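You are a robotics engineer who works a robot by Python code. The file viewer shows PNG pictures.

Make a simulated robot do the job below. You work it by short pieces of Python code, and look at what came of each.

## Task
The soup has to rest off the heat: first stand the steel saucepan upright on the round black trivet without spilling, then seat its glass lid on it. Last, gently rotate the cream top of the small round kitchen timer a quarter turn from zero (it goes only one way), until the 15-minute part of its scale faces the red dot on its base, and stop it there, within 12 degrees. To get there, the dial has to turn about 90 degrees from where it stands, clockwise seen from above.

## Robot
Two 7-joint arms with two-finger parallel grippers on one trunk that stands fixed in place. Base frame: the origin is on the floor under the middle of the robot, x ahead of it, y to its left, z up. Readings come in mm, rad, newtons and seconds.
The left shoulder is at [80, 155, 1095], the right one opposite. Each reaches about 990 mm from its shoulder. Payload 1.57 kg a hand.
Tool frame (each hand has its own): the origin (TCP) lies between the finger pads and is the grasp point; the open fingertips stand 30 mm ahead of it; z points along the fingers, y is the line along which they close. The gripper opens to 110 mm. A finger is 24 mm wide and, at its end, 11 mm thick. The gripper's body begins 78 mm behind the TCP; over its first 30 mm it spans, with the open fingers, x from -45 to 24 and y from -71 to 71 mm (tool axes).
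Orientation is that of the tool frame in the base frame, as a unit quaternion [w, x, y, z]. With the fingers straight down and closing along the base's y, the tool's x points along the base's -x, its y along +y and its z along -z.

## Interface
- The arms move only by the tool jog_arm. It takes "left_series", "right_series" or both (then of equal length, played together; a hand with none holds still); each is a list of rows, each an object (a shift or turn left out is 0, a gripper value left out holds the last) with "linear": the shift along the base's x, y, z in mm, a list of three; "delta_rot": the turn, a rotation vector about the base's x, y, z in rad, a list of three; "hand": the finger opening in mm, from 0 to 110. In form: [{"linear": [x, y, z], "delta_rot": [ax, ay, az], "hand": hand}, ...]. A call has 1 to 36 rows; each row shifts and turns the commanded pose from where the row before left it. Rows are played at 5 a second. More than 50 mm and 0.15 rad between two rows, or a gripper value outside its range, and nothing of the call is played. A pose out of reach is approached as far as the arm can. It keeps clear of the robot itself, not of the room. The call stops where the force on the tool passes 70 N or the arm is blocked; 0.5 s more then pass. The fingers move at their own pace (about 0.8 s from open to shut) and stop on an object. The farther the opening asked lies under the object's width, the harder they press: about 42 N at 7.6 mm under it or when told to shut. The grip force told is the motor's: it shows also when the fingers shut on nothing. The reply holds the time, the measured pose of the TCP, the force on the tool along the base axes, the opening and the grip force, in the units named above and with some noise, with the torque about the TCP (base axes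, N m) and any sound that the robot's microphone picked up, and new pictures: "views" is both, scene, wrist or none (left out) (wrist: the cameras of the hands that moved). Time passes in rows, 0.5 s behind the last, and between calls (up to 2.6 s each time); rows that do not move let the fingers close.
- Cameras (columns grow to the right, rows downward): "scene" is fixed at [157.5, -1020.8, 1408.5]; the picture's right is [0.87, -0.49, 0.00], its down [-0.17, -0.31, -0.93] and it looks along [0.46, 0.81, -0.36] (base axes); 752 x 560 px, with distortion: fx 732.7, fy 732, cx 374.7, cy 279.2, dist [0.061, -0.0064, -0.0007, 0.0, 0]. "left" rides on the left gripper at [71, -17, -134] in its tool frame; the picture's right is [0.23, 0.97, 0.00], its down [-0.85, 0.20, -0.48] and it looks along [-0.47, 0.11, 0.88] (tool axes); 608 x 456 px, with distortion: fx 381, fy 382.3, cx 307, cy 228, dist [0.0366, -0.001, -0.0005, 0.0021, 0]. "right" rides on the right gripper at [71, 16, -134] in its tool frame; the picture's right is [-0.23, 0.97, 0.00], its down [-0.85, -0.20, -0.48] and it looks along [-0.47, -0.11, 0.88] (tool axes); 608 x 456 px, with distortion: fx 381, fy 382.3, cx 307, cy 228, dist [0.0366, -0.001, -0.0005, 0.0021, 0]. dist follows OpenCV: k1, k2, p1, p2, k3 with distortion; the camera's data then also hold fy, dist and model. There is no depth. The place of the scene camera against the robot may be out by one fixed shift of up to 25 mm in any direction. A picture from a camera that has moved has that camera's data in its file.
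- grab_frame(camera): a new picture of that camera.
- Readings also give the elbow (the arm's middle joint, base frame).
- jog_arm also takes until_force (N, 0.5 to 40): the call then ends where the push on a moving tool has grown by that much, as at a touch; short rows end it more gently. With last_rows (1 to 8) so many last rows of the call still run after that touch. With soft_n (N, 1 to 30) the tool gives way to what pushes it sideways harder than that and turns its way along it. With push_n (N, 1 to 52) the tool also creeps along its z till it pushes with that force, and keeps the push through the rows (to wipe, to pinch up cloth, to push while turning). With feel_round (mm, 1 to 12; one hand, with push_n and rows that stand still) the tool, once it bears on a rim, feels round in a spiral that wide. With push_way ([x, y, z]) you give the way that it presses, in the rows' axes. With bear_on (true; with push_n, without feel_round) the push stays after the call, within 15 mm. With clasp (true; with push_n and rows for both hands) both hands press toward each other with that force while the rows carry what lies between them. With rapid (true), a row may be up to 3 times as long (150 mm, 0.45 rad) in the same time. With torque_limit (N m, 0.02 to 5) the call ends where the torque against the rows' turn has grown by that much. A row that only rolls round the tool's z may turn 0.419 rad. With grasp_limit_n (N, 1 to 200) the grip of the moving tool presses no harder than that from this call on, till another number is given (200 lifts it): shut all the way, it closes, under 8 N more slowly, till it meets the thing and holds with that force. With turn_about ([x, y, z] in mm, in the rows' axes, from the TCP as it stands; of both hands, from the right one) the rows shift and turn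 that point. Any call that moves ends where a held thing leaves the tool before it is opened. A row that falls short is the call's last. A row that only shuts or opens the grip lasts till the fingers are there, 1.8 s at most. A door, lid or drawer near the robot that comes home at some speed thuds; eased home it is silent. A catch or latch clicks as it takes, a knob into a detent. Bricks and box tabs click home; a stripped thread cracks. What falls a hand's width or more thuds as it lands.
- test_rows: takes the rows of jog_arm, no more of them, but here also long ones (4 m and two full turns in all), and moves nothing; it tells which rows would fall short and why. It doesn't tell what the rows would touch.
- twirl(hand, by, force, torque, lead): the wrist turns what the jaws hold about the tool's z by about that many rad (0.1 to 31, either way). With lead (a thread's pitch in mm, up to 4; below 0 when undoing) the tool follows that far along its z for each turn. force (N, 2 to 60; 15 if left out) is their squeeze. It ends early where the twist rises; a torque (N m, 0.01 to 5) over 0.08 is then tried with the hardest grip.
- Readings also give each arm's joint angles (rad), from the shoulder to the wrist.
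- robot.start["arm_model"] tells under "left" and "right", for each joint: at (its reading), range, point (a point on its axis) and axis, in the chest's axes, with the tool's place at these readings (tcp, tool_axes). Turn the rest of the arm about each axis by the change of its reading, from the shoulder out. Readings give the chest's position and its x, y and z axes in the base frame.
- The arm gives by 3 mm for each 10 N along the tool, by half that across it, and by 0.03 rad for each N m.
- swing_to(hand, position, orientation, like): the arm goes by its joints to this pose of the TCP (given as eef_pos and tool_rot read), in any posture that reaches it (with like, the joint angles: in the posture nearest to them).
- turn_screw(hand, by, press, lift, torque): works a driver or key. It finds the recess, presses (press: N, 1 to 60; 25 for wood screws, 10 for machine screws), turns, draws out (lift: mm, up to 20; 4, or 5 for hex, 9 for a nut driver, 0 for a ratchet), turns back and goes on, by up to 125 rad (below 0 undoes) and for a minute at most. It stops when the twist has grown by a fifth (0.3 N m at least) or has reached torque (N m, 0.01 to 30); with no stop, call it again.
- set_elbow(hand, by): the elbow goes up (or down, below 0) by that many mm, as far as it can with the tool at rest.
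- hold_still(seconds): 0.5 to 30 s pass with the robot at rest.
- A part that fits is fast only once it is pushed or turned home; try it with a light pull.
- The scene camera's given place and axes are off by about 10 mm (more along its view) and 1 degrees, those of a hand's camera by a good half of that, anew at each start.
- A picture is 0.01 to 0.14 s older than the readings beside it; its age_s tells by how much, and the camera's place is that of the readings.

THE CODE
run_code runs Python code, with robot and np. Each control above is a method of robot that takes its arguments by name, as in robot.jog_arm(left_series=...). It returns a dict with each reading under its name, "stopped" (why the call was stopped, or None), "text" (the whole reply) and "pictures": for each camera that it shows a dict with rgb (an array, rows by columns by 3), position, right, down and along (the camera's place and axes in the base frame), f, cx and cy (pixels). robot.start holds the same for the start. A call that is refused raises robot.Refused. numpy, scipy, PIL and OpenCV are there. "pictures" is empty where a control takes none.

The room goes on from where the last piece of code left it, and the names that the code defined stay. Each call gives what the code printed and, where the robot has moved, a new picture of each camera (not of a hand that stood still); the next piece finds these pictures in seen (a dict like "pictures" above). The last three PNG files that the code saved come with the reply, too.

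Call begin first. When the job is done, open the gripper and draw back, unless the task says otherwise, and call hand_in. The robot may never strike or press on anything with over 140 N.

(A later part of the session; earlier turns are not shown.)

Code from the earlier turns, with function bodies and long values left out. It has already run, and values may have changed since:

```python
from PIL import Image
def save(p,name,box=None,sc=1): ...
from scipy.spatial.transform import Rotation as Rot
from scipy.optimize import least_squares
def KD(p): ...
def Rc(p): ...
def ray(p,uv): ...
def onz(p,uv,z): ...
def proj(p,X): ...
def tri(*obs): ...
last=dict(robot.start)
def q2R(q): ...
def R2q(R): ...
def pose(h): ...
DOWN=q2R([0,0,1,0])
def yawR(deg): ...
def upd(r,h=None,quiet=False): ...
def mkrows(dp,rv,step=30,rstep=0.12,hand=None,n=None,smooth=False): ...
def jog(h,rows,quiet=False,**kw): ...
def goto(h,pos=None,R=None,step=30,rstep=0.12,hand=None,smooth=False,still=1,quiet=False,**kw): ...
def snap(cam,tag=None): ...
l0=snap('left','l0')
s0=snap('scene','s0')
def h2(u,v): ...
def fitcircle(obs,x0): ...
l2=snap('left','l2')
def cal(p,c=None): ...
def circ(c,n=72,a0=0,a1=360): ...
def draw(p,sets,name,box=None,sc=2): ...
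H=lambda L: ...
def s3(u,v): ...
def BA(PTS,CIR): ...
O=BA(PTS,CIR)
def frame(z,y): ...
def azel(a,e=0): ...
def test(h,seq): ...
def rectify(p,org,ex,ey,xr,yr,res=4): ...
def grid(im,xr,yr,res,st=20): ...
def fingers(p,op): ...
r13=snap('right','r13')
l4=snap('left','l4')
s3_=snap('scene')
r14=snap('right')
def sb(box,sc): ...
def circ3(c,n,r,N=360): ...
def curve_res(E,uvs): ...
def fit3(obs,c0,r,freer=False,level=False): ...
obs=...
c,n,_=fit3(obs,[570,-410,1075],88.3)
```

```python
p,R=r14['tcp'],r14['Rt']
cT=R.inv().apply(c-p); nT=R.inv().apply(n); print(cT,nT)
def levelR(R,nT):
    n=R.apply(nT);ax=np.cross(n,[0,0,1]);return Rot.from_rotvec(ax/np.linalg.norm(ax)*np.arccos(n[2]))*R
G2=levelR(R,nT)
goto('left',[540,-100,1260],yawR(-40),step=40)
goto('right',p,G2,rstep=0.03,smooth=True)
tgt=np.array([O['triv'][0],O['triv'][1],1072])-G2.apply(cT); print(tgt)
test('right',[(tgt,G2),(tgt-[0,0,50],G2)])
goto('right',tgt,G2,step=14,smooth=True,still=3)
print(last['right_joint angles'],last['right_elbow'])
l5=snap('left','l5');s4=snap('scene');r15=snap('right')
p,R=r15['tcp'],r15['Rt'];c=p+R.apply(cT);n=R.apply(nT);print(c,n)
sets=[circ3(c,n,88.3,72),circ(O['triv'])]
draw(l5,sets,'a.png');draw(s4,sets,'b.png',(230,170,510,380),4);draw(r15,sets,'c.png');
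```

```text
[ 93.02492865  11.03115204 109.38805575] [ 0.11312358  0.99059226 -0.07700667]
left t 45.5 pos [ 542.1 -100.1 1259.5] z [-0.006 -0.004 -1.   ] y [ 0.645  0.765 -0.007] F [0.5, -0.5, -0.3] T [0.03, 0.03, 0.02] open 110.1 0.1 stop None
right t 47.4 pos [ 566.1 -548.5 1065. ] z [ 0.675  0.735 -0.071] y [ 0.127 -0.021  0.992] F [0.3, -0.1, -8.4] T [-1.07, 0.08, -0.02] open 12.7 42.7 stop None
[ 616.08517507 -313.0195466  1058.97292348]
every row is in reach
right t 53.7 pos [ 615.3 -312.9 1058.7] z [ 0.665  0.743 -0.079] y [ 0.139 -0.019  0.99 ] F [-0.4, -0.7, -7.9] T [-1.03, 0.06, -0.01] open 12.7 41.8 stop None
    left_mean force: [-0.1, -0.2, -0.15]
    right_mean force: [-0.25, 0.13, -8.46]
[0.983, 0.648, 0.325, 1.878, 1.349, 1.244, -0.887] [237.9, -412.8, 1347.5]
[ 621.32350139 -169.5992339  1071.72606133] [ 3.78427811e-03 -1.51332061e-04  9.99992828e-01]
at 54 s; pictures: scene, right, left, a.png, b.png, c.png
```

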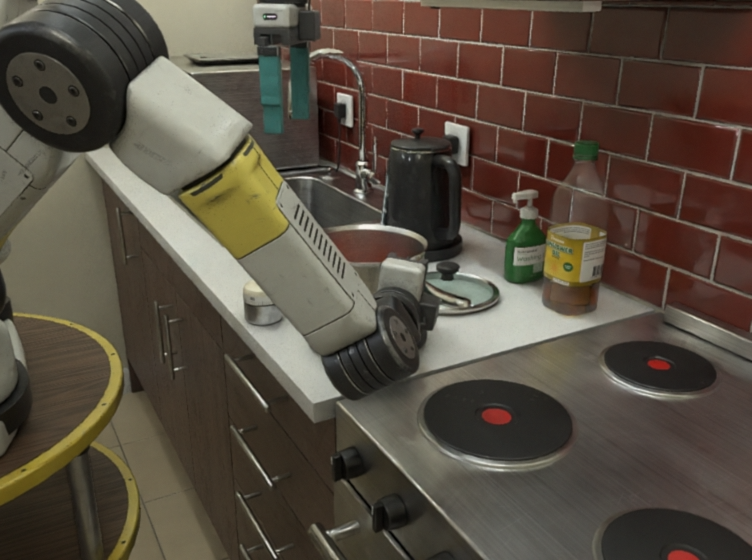

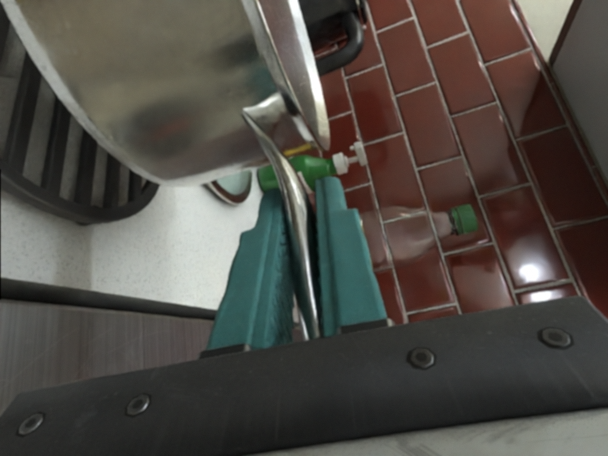

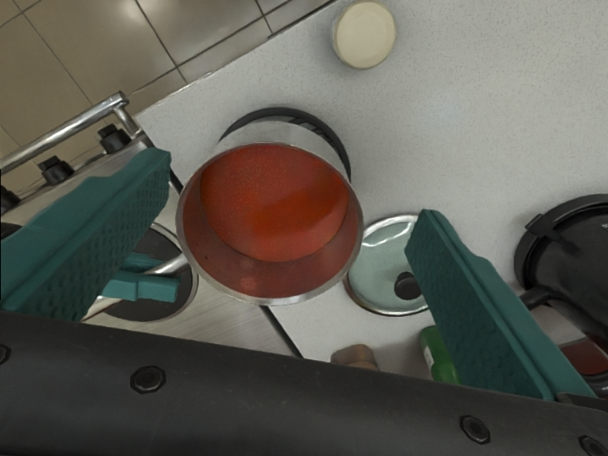

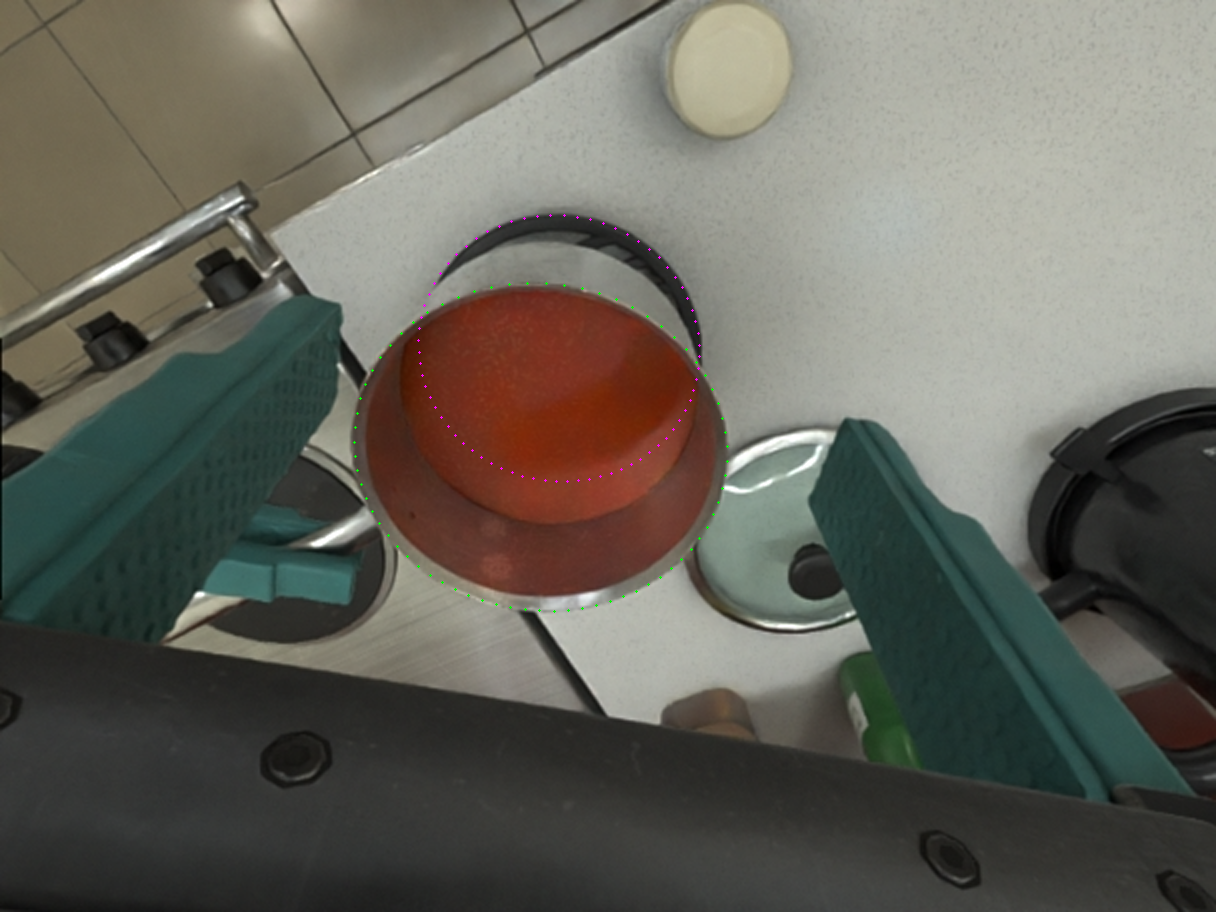

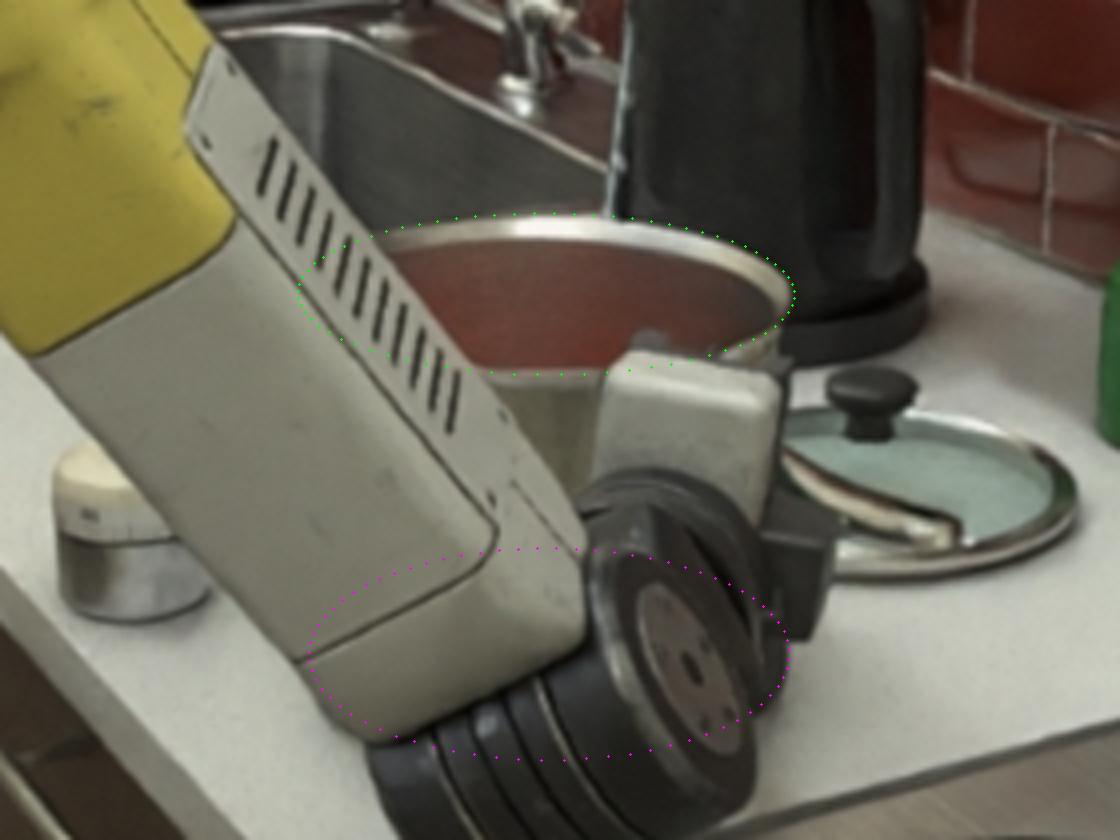

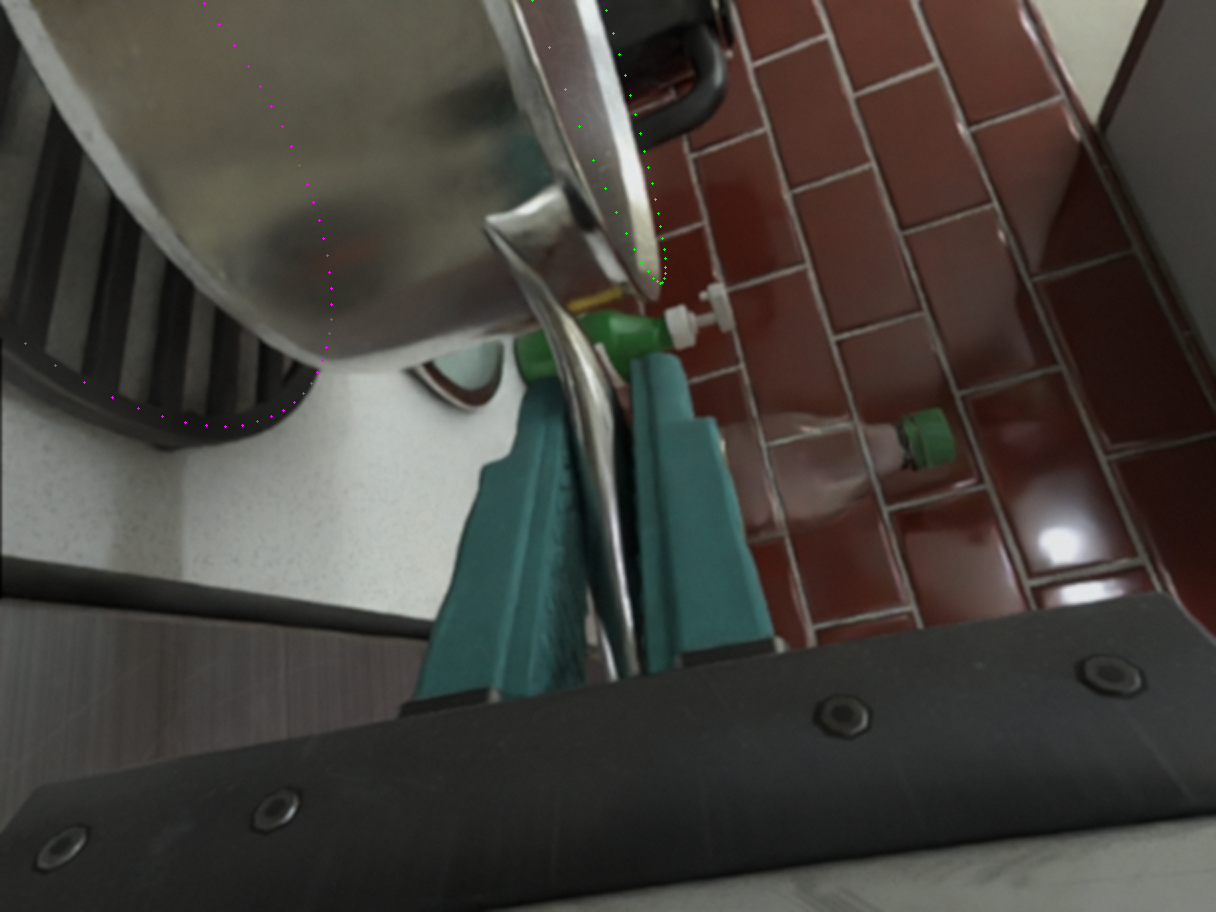

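```python
jog('right',mkrows([1,0,-30],[0,0,0],step=8,smooth=True)+[{},{}])
jog('right',[{'linear':[0,0,-1.2]}]*22,until_force=3.5)
upd(robot.hold_still(seconds=0.6),'right')
r16=snap('right');save(r16,'a.png',None,2)
```

```text
right t 55.9 pos [ 615.8 -313.3 1028.5] z [ 0.665  0.743 -0.079] y [ 0.139 -0.019  0.99 ] F [0.2, -0.7, -8.7] T [-1.05, 0.07, -0.03] open 12.7 42.5 stop None
    left_mean force: [0.12, 0.08, -0.01]
    right_mean force: [-0.02, 0.28, -8.53]
right t 60.2 pos [ 617.3 -313.2 1010.6] z [ 0.665  0.744 -0.067] y [ 0.136 -0.032  0.99 ] F [0.6, -0.3, -4.8] T [-0.78, -0.19, -0.07] open 12.7 42.1 stop stopped in row 19 (right hand): the force on the tool changed by as much as was asked; the commanded pose now lies on the row's line, as far along as the tool got
right t 60.8 pos [ 617.3 -313.2 1010.6] z [ 0.665  0.744 -0.067] y [ 0.136 -0.032  0.99 ] F [0.6, 0.2, -4.5] T [-0.75, -0.16, -0.08] open 12.7 42.5 stop None
    left_mean force: [0.04, 0.14, -0.17]
    right_mean force: [0.87, 0.27, -5.19]
at 61 s; pictures: scene, right, a.png
```

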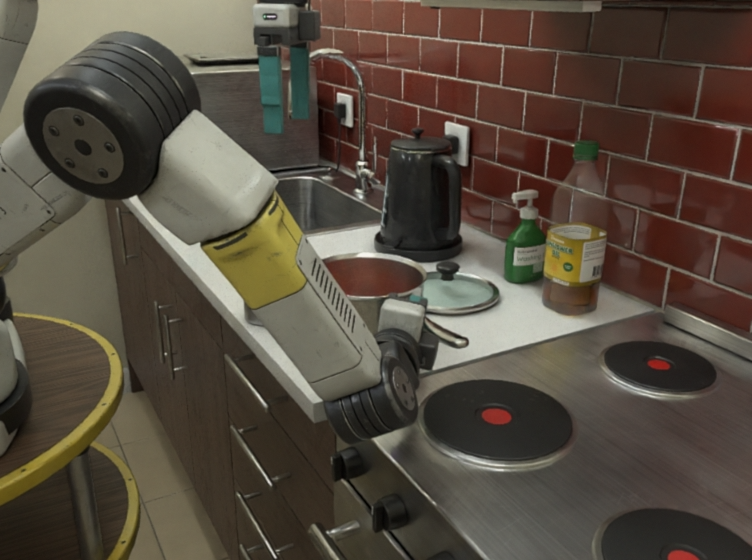

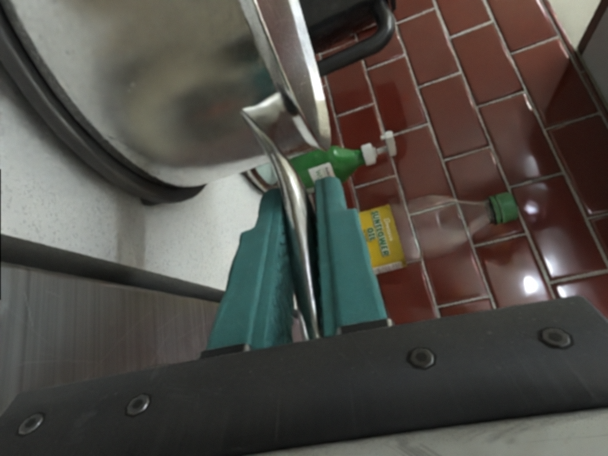

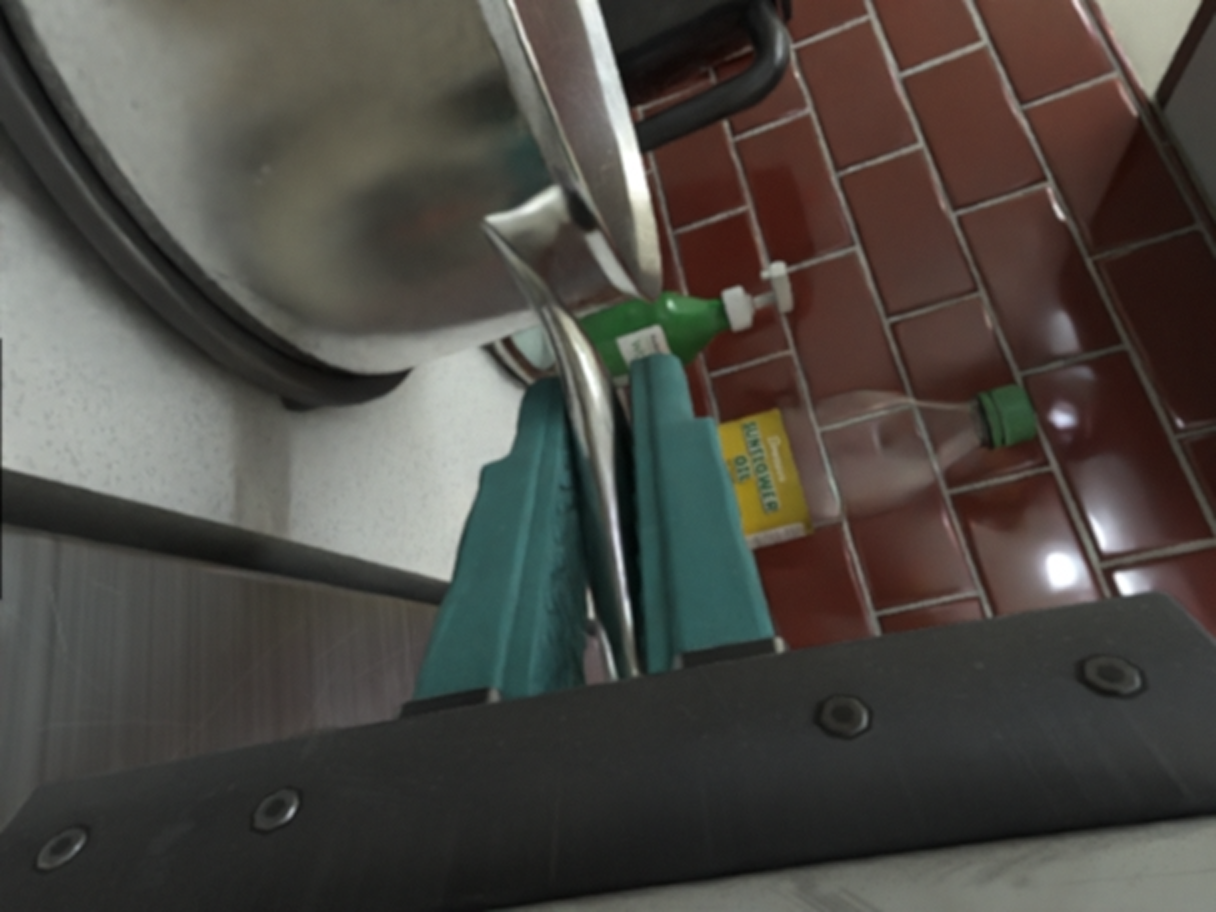

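```python
jog('right',[{'linear':[0,0,-0.7]}]*2+[{},{},{}])
jog('right',[{'hand':9},{},{}])
jog('right',[{'hand':13},{},{}])
jog('right',[{'hand':17},{},{}])
jog('right',[{'hand':24},{},{}])
jog('right',[{'hand':50},{},{}])
r17=snap('right');save(r17,'a.png',None,2)
```

```text
right t 61.8 pos [ 617.5 -313.6 1010.3] z [ 0.662  0.747 -0.066] y [ 0.137 -0.034  0.99 ] F [-1.7, -1.1, 1.1] T [-0.5, -0.13, 0.08] open 12.7 41.7 stop None
    left_mean force: [-0.09, -0.2, 0.03]
    right_mean force: [-0.19, -0.7, -0.94]
right t 63.5 pos [ 616.2 -313.7 1010.4] z [ 0.664  0.746 -0.058] y [ 0.137 -0.045  0.99 ] F [-0.2, -0.3, -5.5] T [-0.83, 0.0, -0.01] open 13.0 21.8 stop None
    left_mean force: [0.11, -0.19, -0.08]
    right_mean force: [0.52, -0.33, -4.78]
right t 64.5 pos [ 616.3 -315.2 1010.8] z [ 0.661  0.748 -0.056] y [ 0.132 -0.043  0.99 ] F [0.6, -0.6, 4.3] T [-0.06, 0.01, 0.02] open 14.1 2.7 stop None
    left_mean force: [0.13, 0.07, -0.09]
    right_mean force: [0.12, 0.94, 0.72]
right t 66.8 pos [ 616.1 -314.9 1009.1] z [ 0.665  0.743 -0.079] y [ 0.139 -0.019  0.99 ] F [-0.1, -0.1, 0.0] T [0.01, 0.0, 0.01] open 17.1 0.1 stop None
    left_mean force: [0.06, 0.24, 0.17]
    right_mean force: [-0.15, -0.19, 0.09]
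right t 67.9 pos [ 616.  -314.7 1008.8] z [ 0.665  0.742 -0.078] y [ 0.139 -0.02   0.99 ] F [0.9, 0.2, -0.4] T [0.01, 0.03, 0.02] open 24.1 0.0 stop None
    left_mean force: [-0.01, -0.03, -0.11]
    right_mean force: [0.15, -0.13, 0.23]
right t 69.1 pos [ 616.1 -314.4 1008.6] z [ 0.665  0.742 -0.079] y [ 0.141 -0.021  0.99 ] F [-0.5, 0.4, -0.7] T [-0.02, 0.02, 0.01] open 50.3 0.0 stop None
    left_mean force: [-0.19, 0.11, 0.11]
    right_mean force: [0.29, 0.18, -0.1]
at 69 s; pictures: scene, right, a.png
```

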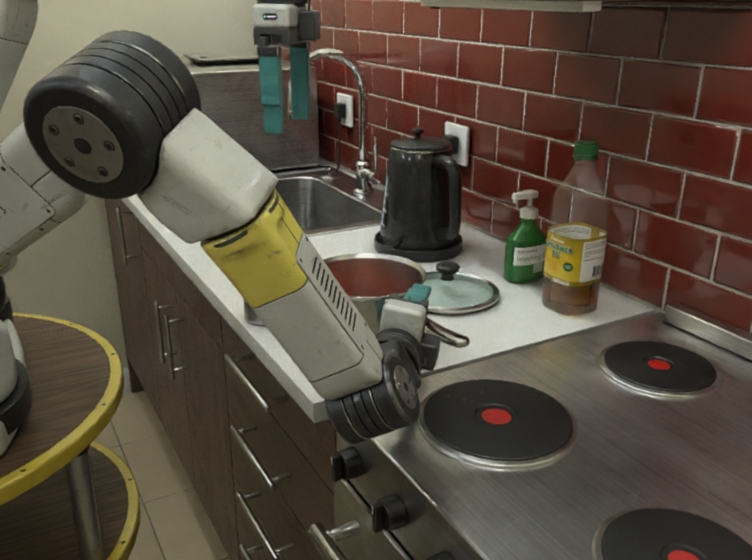

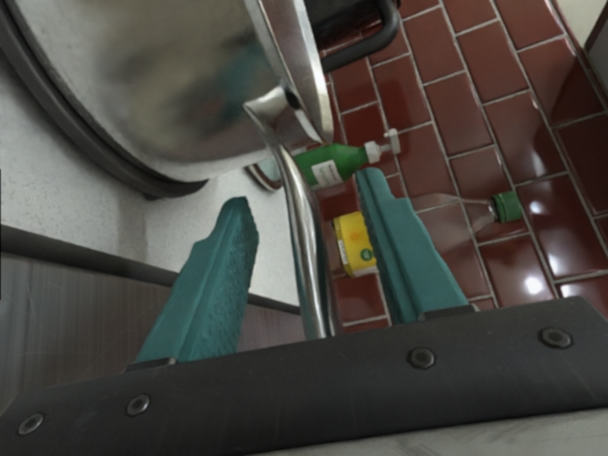

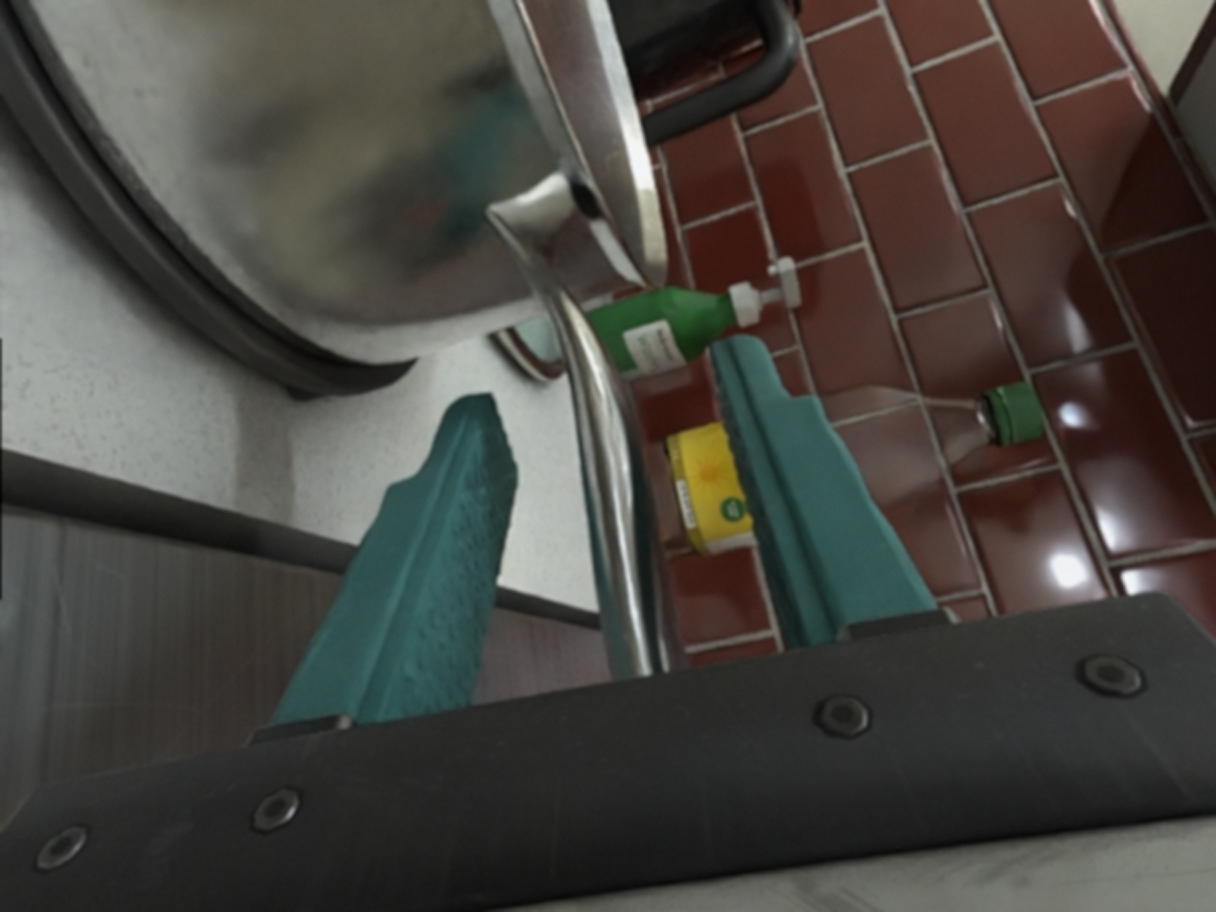

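```python
p,R=pose('right');z=R.as_matrix()[:,2]
goto('right',p-30*z,step=8,until_force=4)
goto('right',p-100*z,step=20)
r18=snap('right')
p,R=pose('right')
goto('right',p+[-20,-10,160],step=30)
r19=snap('right')
goto('right',[480,-380,1220],yawR(20))
r20=snap('right');s5=snap('scene');l6=snap('left')
pr=[623,-170,1024,88.3]
draw(s5,[circ(pr),circ(O['triv'])],'a.png',(230,190,510,400),4);draw(l6,[circ(pr),circ(O['triv'])],'b.png');draw(r20,[circ(pr),circ(O['triv'])],'c.png');
```

```text
right t 70.8 pos [ 596.2 -335.2 1010.6] z [ 0.664  0.744 -0.08 ] y [ 0.141 -0.019  0.99 ] F [0.4, -0.3, -0.3] T [-0.04, -0.03, -0.01] open 50.3 0.1 stop None
right t 72.0 pos [ 550.7 -390.4 1016.4] z [ 0.664  0.744 -0.08 ] y [ 0.141 -0.019  0.99 ] F [0.6, -0.7, 0.3] T [0.02, 0.01, 0.01] open 50.3 0.0 stop None
right t 73.7 pos [ 530.4 -398.5 1177.8] z [ 0.665  0.743 -0.08 ] y [ 0.142 -0.02   0.99 ] F [0.2, 1.0, -0.7] T [-0.03, -0.02, 0.03] open 50.3 0.0 stop None
right t 77.6 pos [ 481.5 -381.3 1218.2] z [-0.002  0.002 -1.   ] y [-0.344  0.939  0.002] F [0.5, -0.2, 0.0] T [0.01, -0.04, 0.0] open 50.3 0.1 stop None
at 78 s; pictures: scene, right, a.png, b.png, c.png
```

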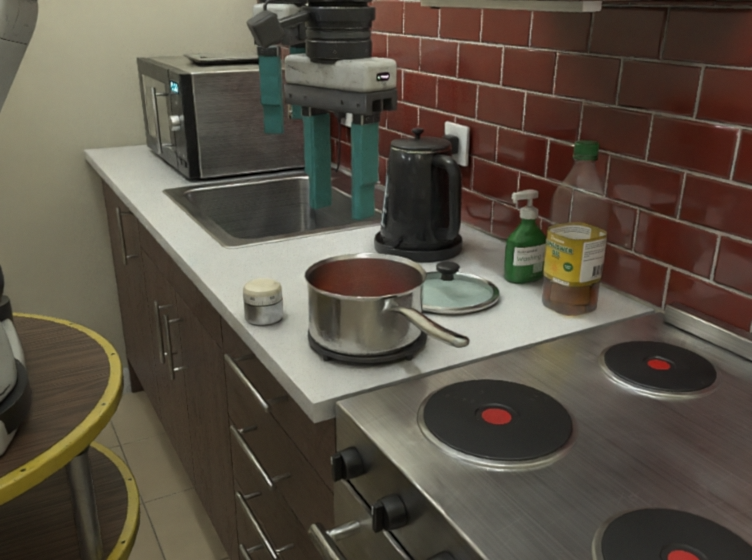

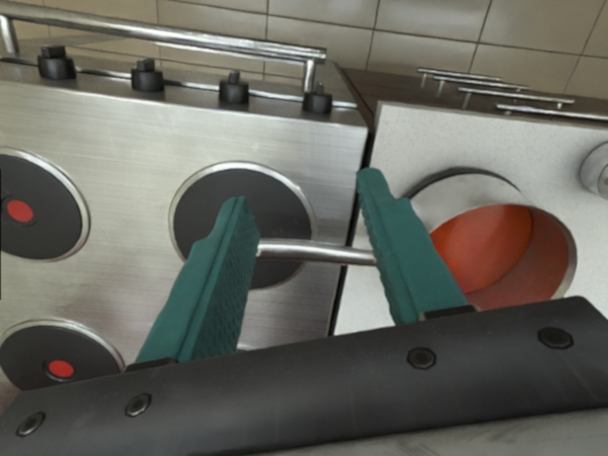

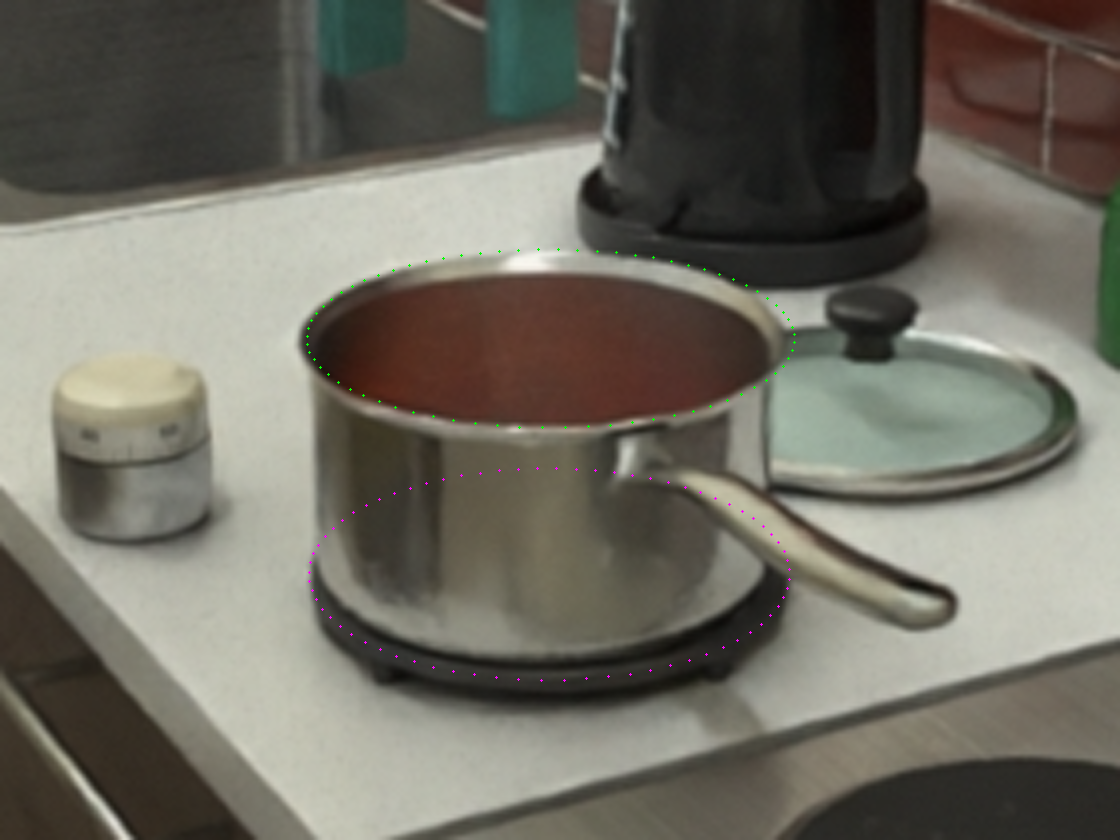

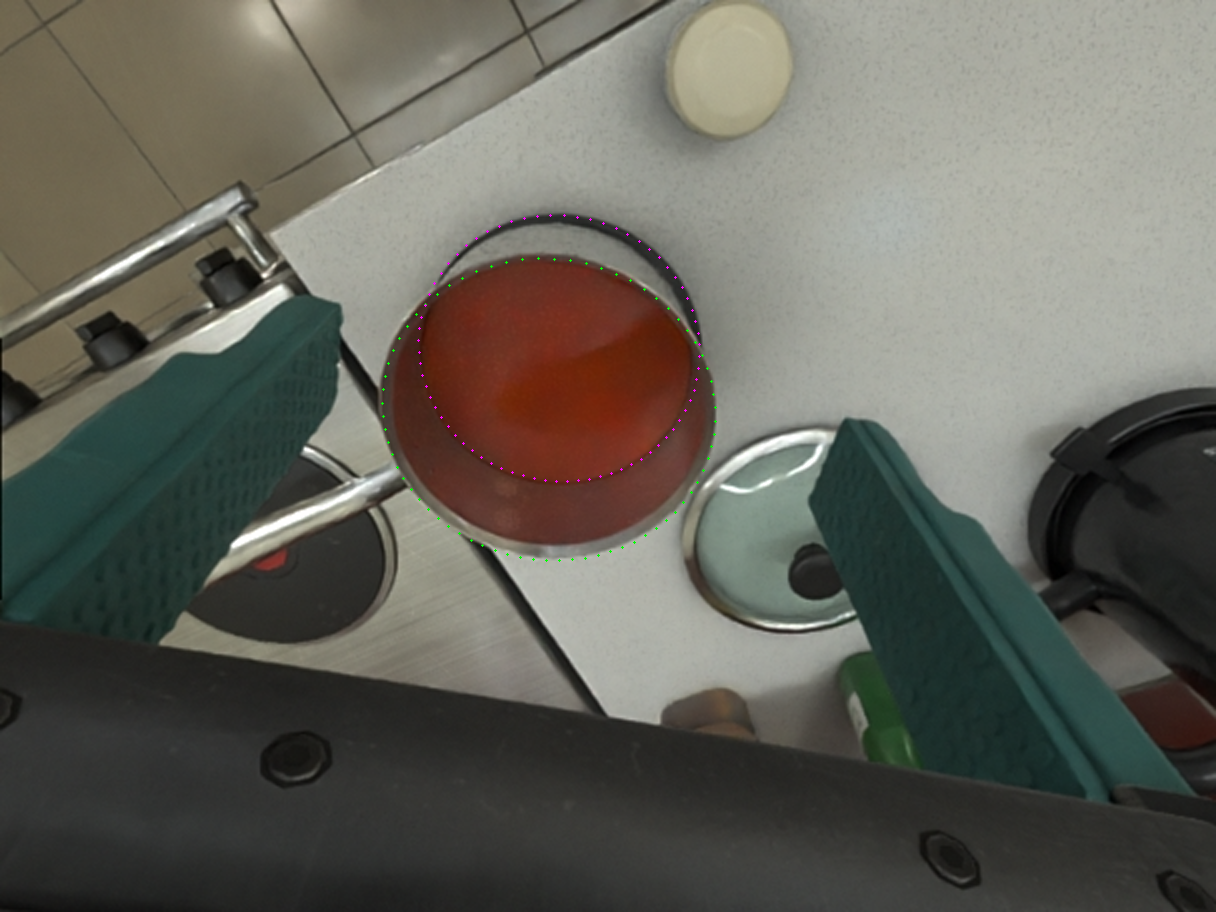

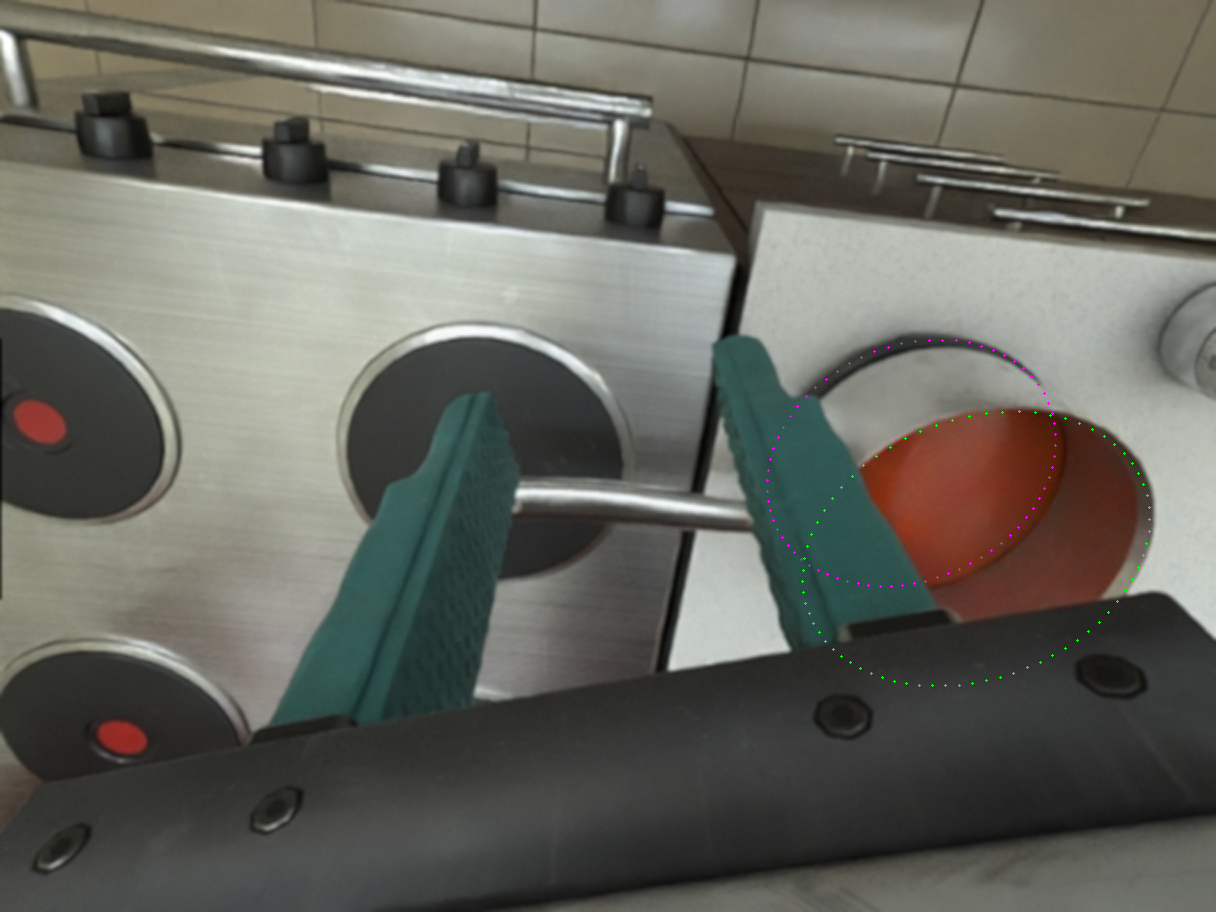

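```python
obs=[(l6,H([(380,405),(550,254),(716,410),(555,557),(430,296),(670,296),(425,505),(680,500)])),
     (s5,sb((230,190),4)([(298,340),(545,251),(790,342),(540,432),(380,276),(710,277),(370,407),(720,407)])),
     (r20,H([(1153,515),(1015,407),(1120,442),(900,440),(1120,597)]))]
pc,pn,_=fit3(obs,[623,-170,1024],88.3,level=True)
print('kettle base',[onz(cal(l6),h2(*a),935).round() for a in [(1029,520),(1080,430),(1210,388)]], [onz(cal(s0),a,935).round() for a in [(374,240),(462,240),(418,253)]])
print('kettle knob',onz(cal(s0),(417,132),1160).round())
print('kettle handle',[onz(cal(l2),h2(770,680),z).round() for z in (960,990)])
print('soap',onz(cal(l2),h2(555,625),913).round(),'oil',onz(cal(l2),h2(345,562),913).round())
print('timer',onz(cal(l6),h2(730,69),975).round(),tri((cal(l6),h2(730,69)),(cal(l0),h2(564,214)),(cal(s0),s3(128,195))))
def tiltR(az,t): return Rot.from_euler('z',az,degrees=True)*Rot.from_euler('y',-t,degrees=True)*DOWN
for az,t in [(-30,22),(-30,26),(-30,30),(-20,22)]:
    GL=tiltR(az,t);z=GL.as_matrix()[:,2]
    K=np.array([829,-78,961.])-16*z
    print(az,t,K.round())
    test('left',[(K-120*z+[0,0,20],GL),(K,GL),(K+[0,0,60],GL),(K+[-60,0,150],GL),(K+[-208,-92,150],GL),(K+[-208,-92,105],GL)])
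```

```text
c [ 621.1 -168.9 1022.9] n [0. 0. 1.] tilt 0.0 r 88.3 rms 0.87
kettle base [array([876.,  71., 935.]), array([819., 116., 935.]), array([825., 193., 935.])] [array([827., 181., 935.]), array([983.,  98., 935.]), array([864.,  74., 935.])]
kettle knob [ 873.  104. 1160.]
kettle handle [array([936.,  51., 960.]), array([909.,  36., 990.])]
soap [964. -83. 913.] oil [ 943. -224.  913.]
timer [514. -15. 975.] (array([515.6, -15.2, 969. ]), [1.3, 1.1, 1.5])
-30 22 [824. -75. 976.]
every row is in reach
-30 26 [823. -74. 975.]
every row is in reach
-30 30 [822. -74. 975.]
every row is in reach
-20 22 [823. -76. 976.]
every row is in reach
at 78 s; pictures: scene
```

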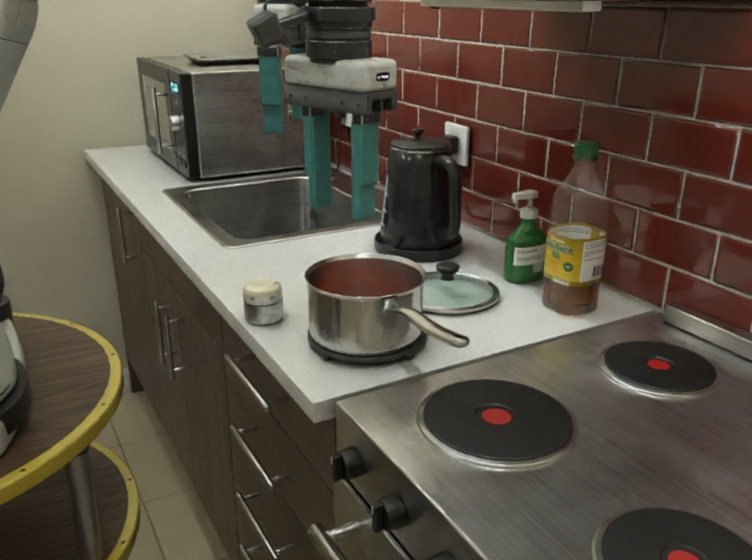

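```python
GL=tiltR(-25,24);zl=GL.as_matrix()[:,2]
K=np.array([829,-78,961.])-16*zl
goto('left',K-150*zl+[0,0,30],GL,hand=70,step=35)
l7=snap('left','l7')
goto('left',K-60*zl,GL,step=20)
l8=snap('left','l8')
sets=[circ(O['lid']),circ([828.4,-77.9,965,19],24),circ(np.r_[pc,88.3])]
draw(l7,sets,'a.png');draw(l8,sets,'b.png');print(last['left_joint angles'],last['left_elbow'])
```

```text
left t 79.8 pos [ 765.   -48.3 1142.1] z [ 0.369 -0.172 -0.914] y [ 0.421  0.907 -0.   ] F [-0.1, 0.6, -0.3] T [0.01, 0.0, 0.02] open 70.0 0.0 stop None
left t 81.6 pos [ 801.6  -64.2 1031.6] z [ 0.369 -0.172 -0.914] y [ 0.421  0.907 -0.   ] F [-0.5, 0.4, 0.2] T [-0.01, 0.02, 0.0] open 70.0 0.1 stop None
[-0.284, 0.859, 0.047, 1.101, -0.169, 0.817, -0.066] [387.0, 99.4, 1331.2]
at 82 s; pictures: scene, left, a.png, b.png
```

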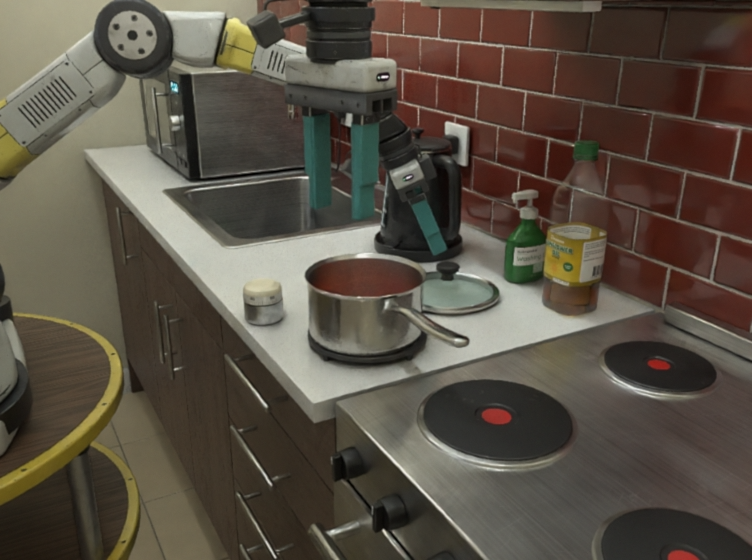

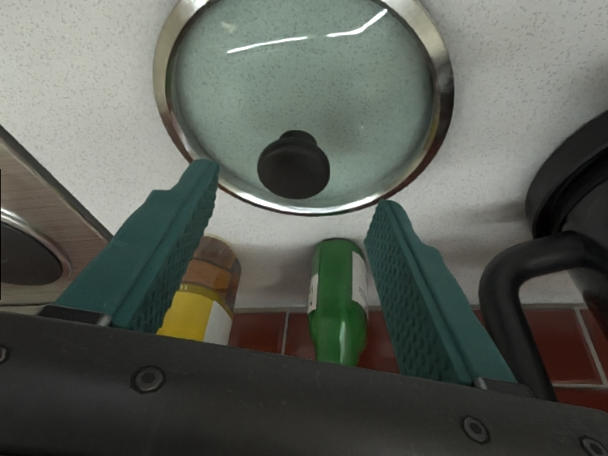

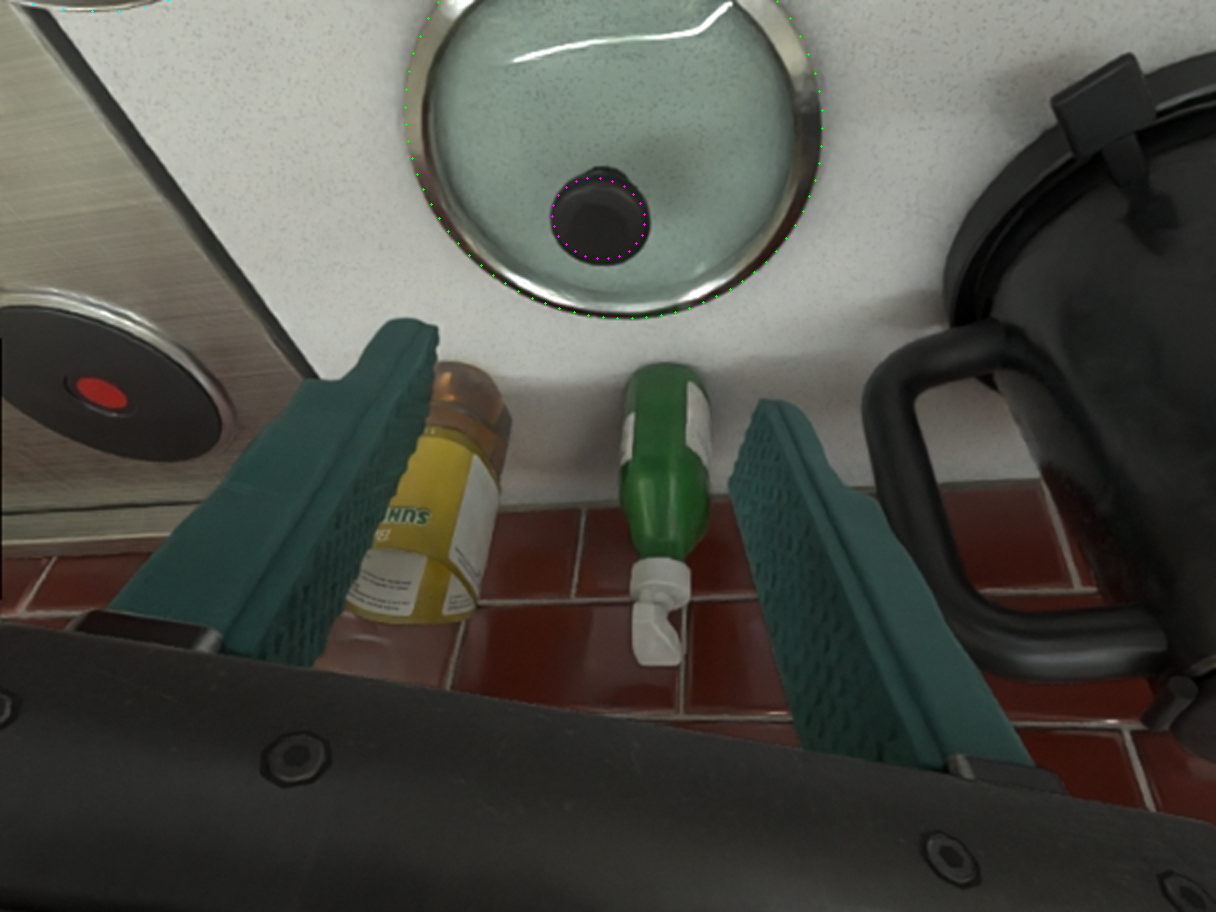

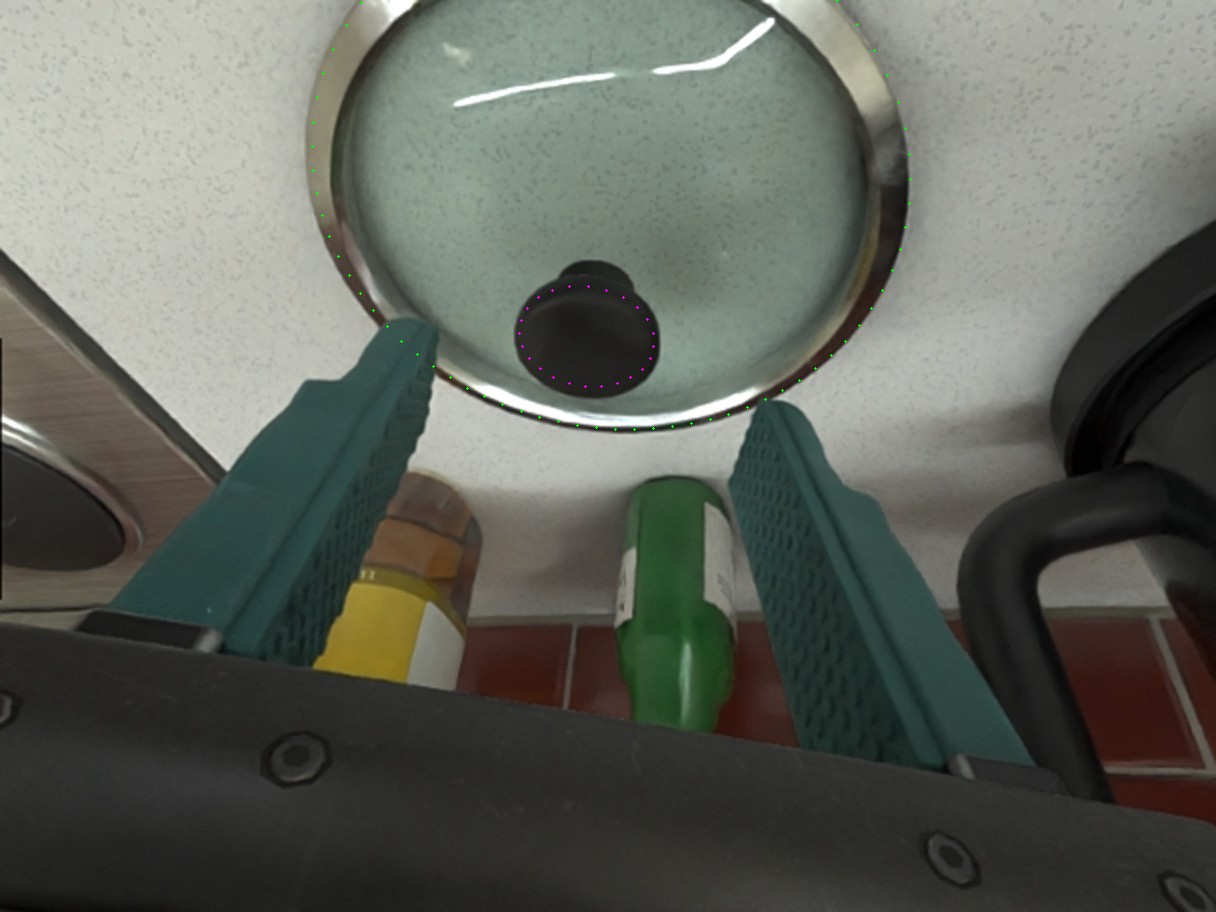

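```python
k0=np.array([829.3,-77.8,0]);ex=np.array([.87,-.49,0])
xr=(-100,100);yr=(900,985)
a=grid(rectify(s0,k0,ex,np.array([0,0,1.]),xr,yr,5),xr,yr,5,10)
print('stem base',onz(cal(l8),h2(596,260),937),onz(cal(l8),h2(596,260),940))
goto('left',K,GL,step=6,until_force=3)
l9=snap('left','l9');s6=snap('scene')
b=grid(rectify(s6,k0,ex,np.array([0,0,1.]),xr,yr,5),xr,yr,5,10)
Image.fromarray(np.vstack([a,b])).save('a.png')
draw(l9,[circ([828.4,-77.9,965,19],24),fingers(l9,70)],'b.png');
```

```text
stem base [822.84378827 -76.72382107 937.        ] [820.64959806 -75.8979381  940.        ]
left t 84.4 pos [822.2 -76.1 975.9] z [ 0.369 -0.172 -0.914] y [ 0.421  0.907 -0.   ] F [0.0, -0.5, -0.3] T [-0.01, -0.01, 0.01] open 70.0 0.1 stop None
at 84 s; pictures: scene, left, a.png, b.png
```

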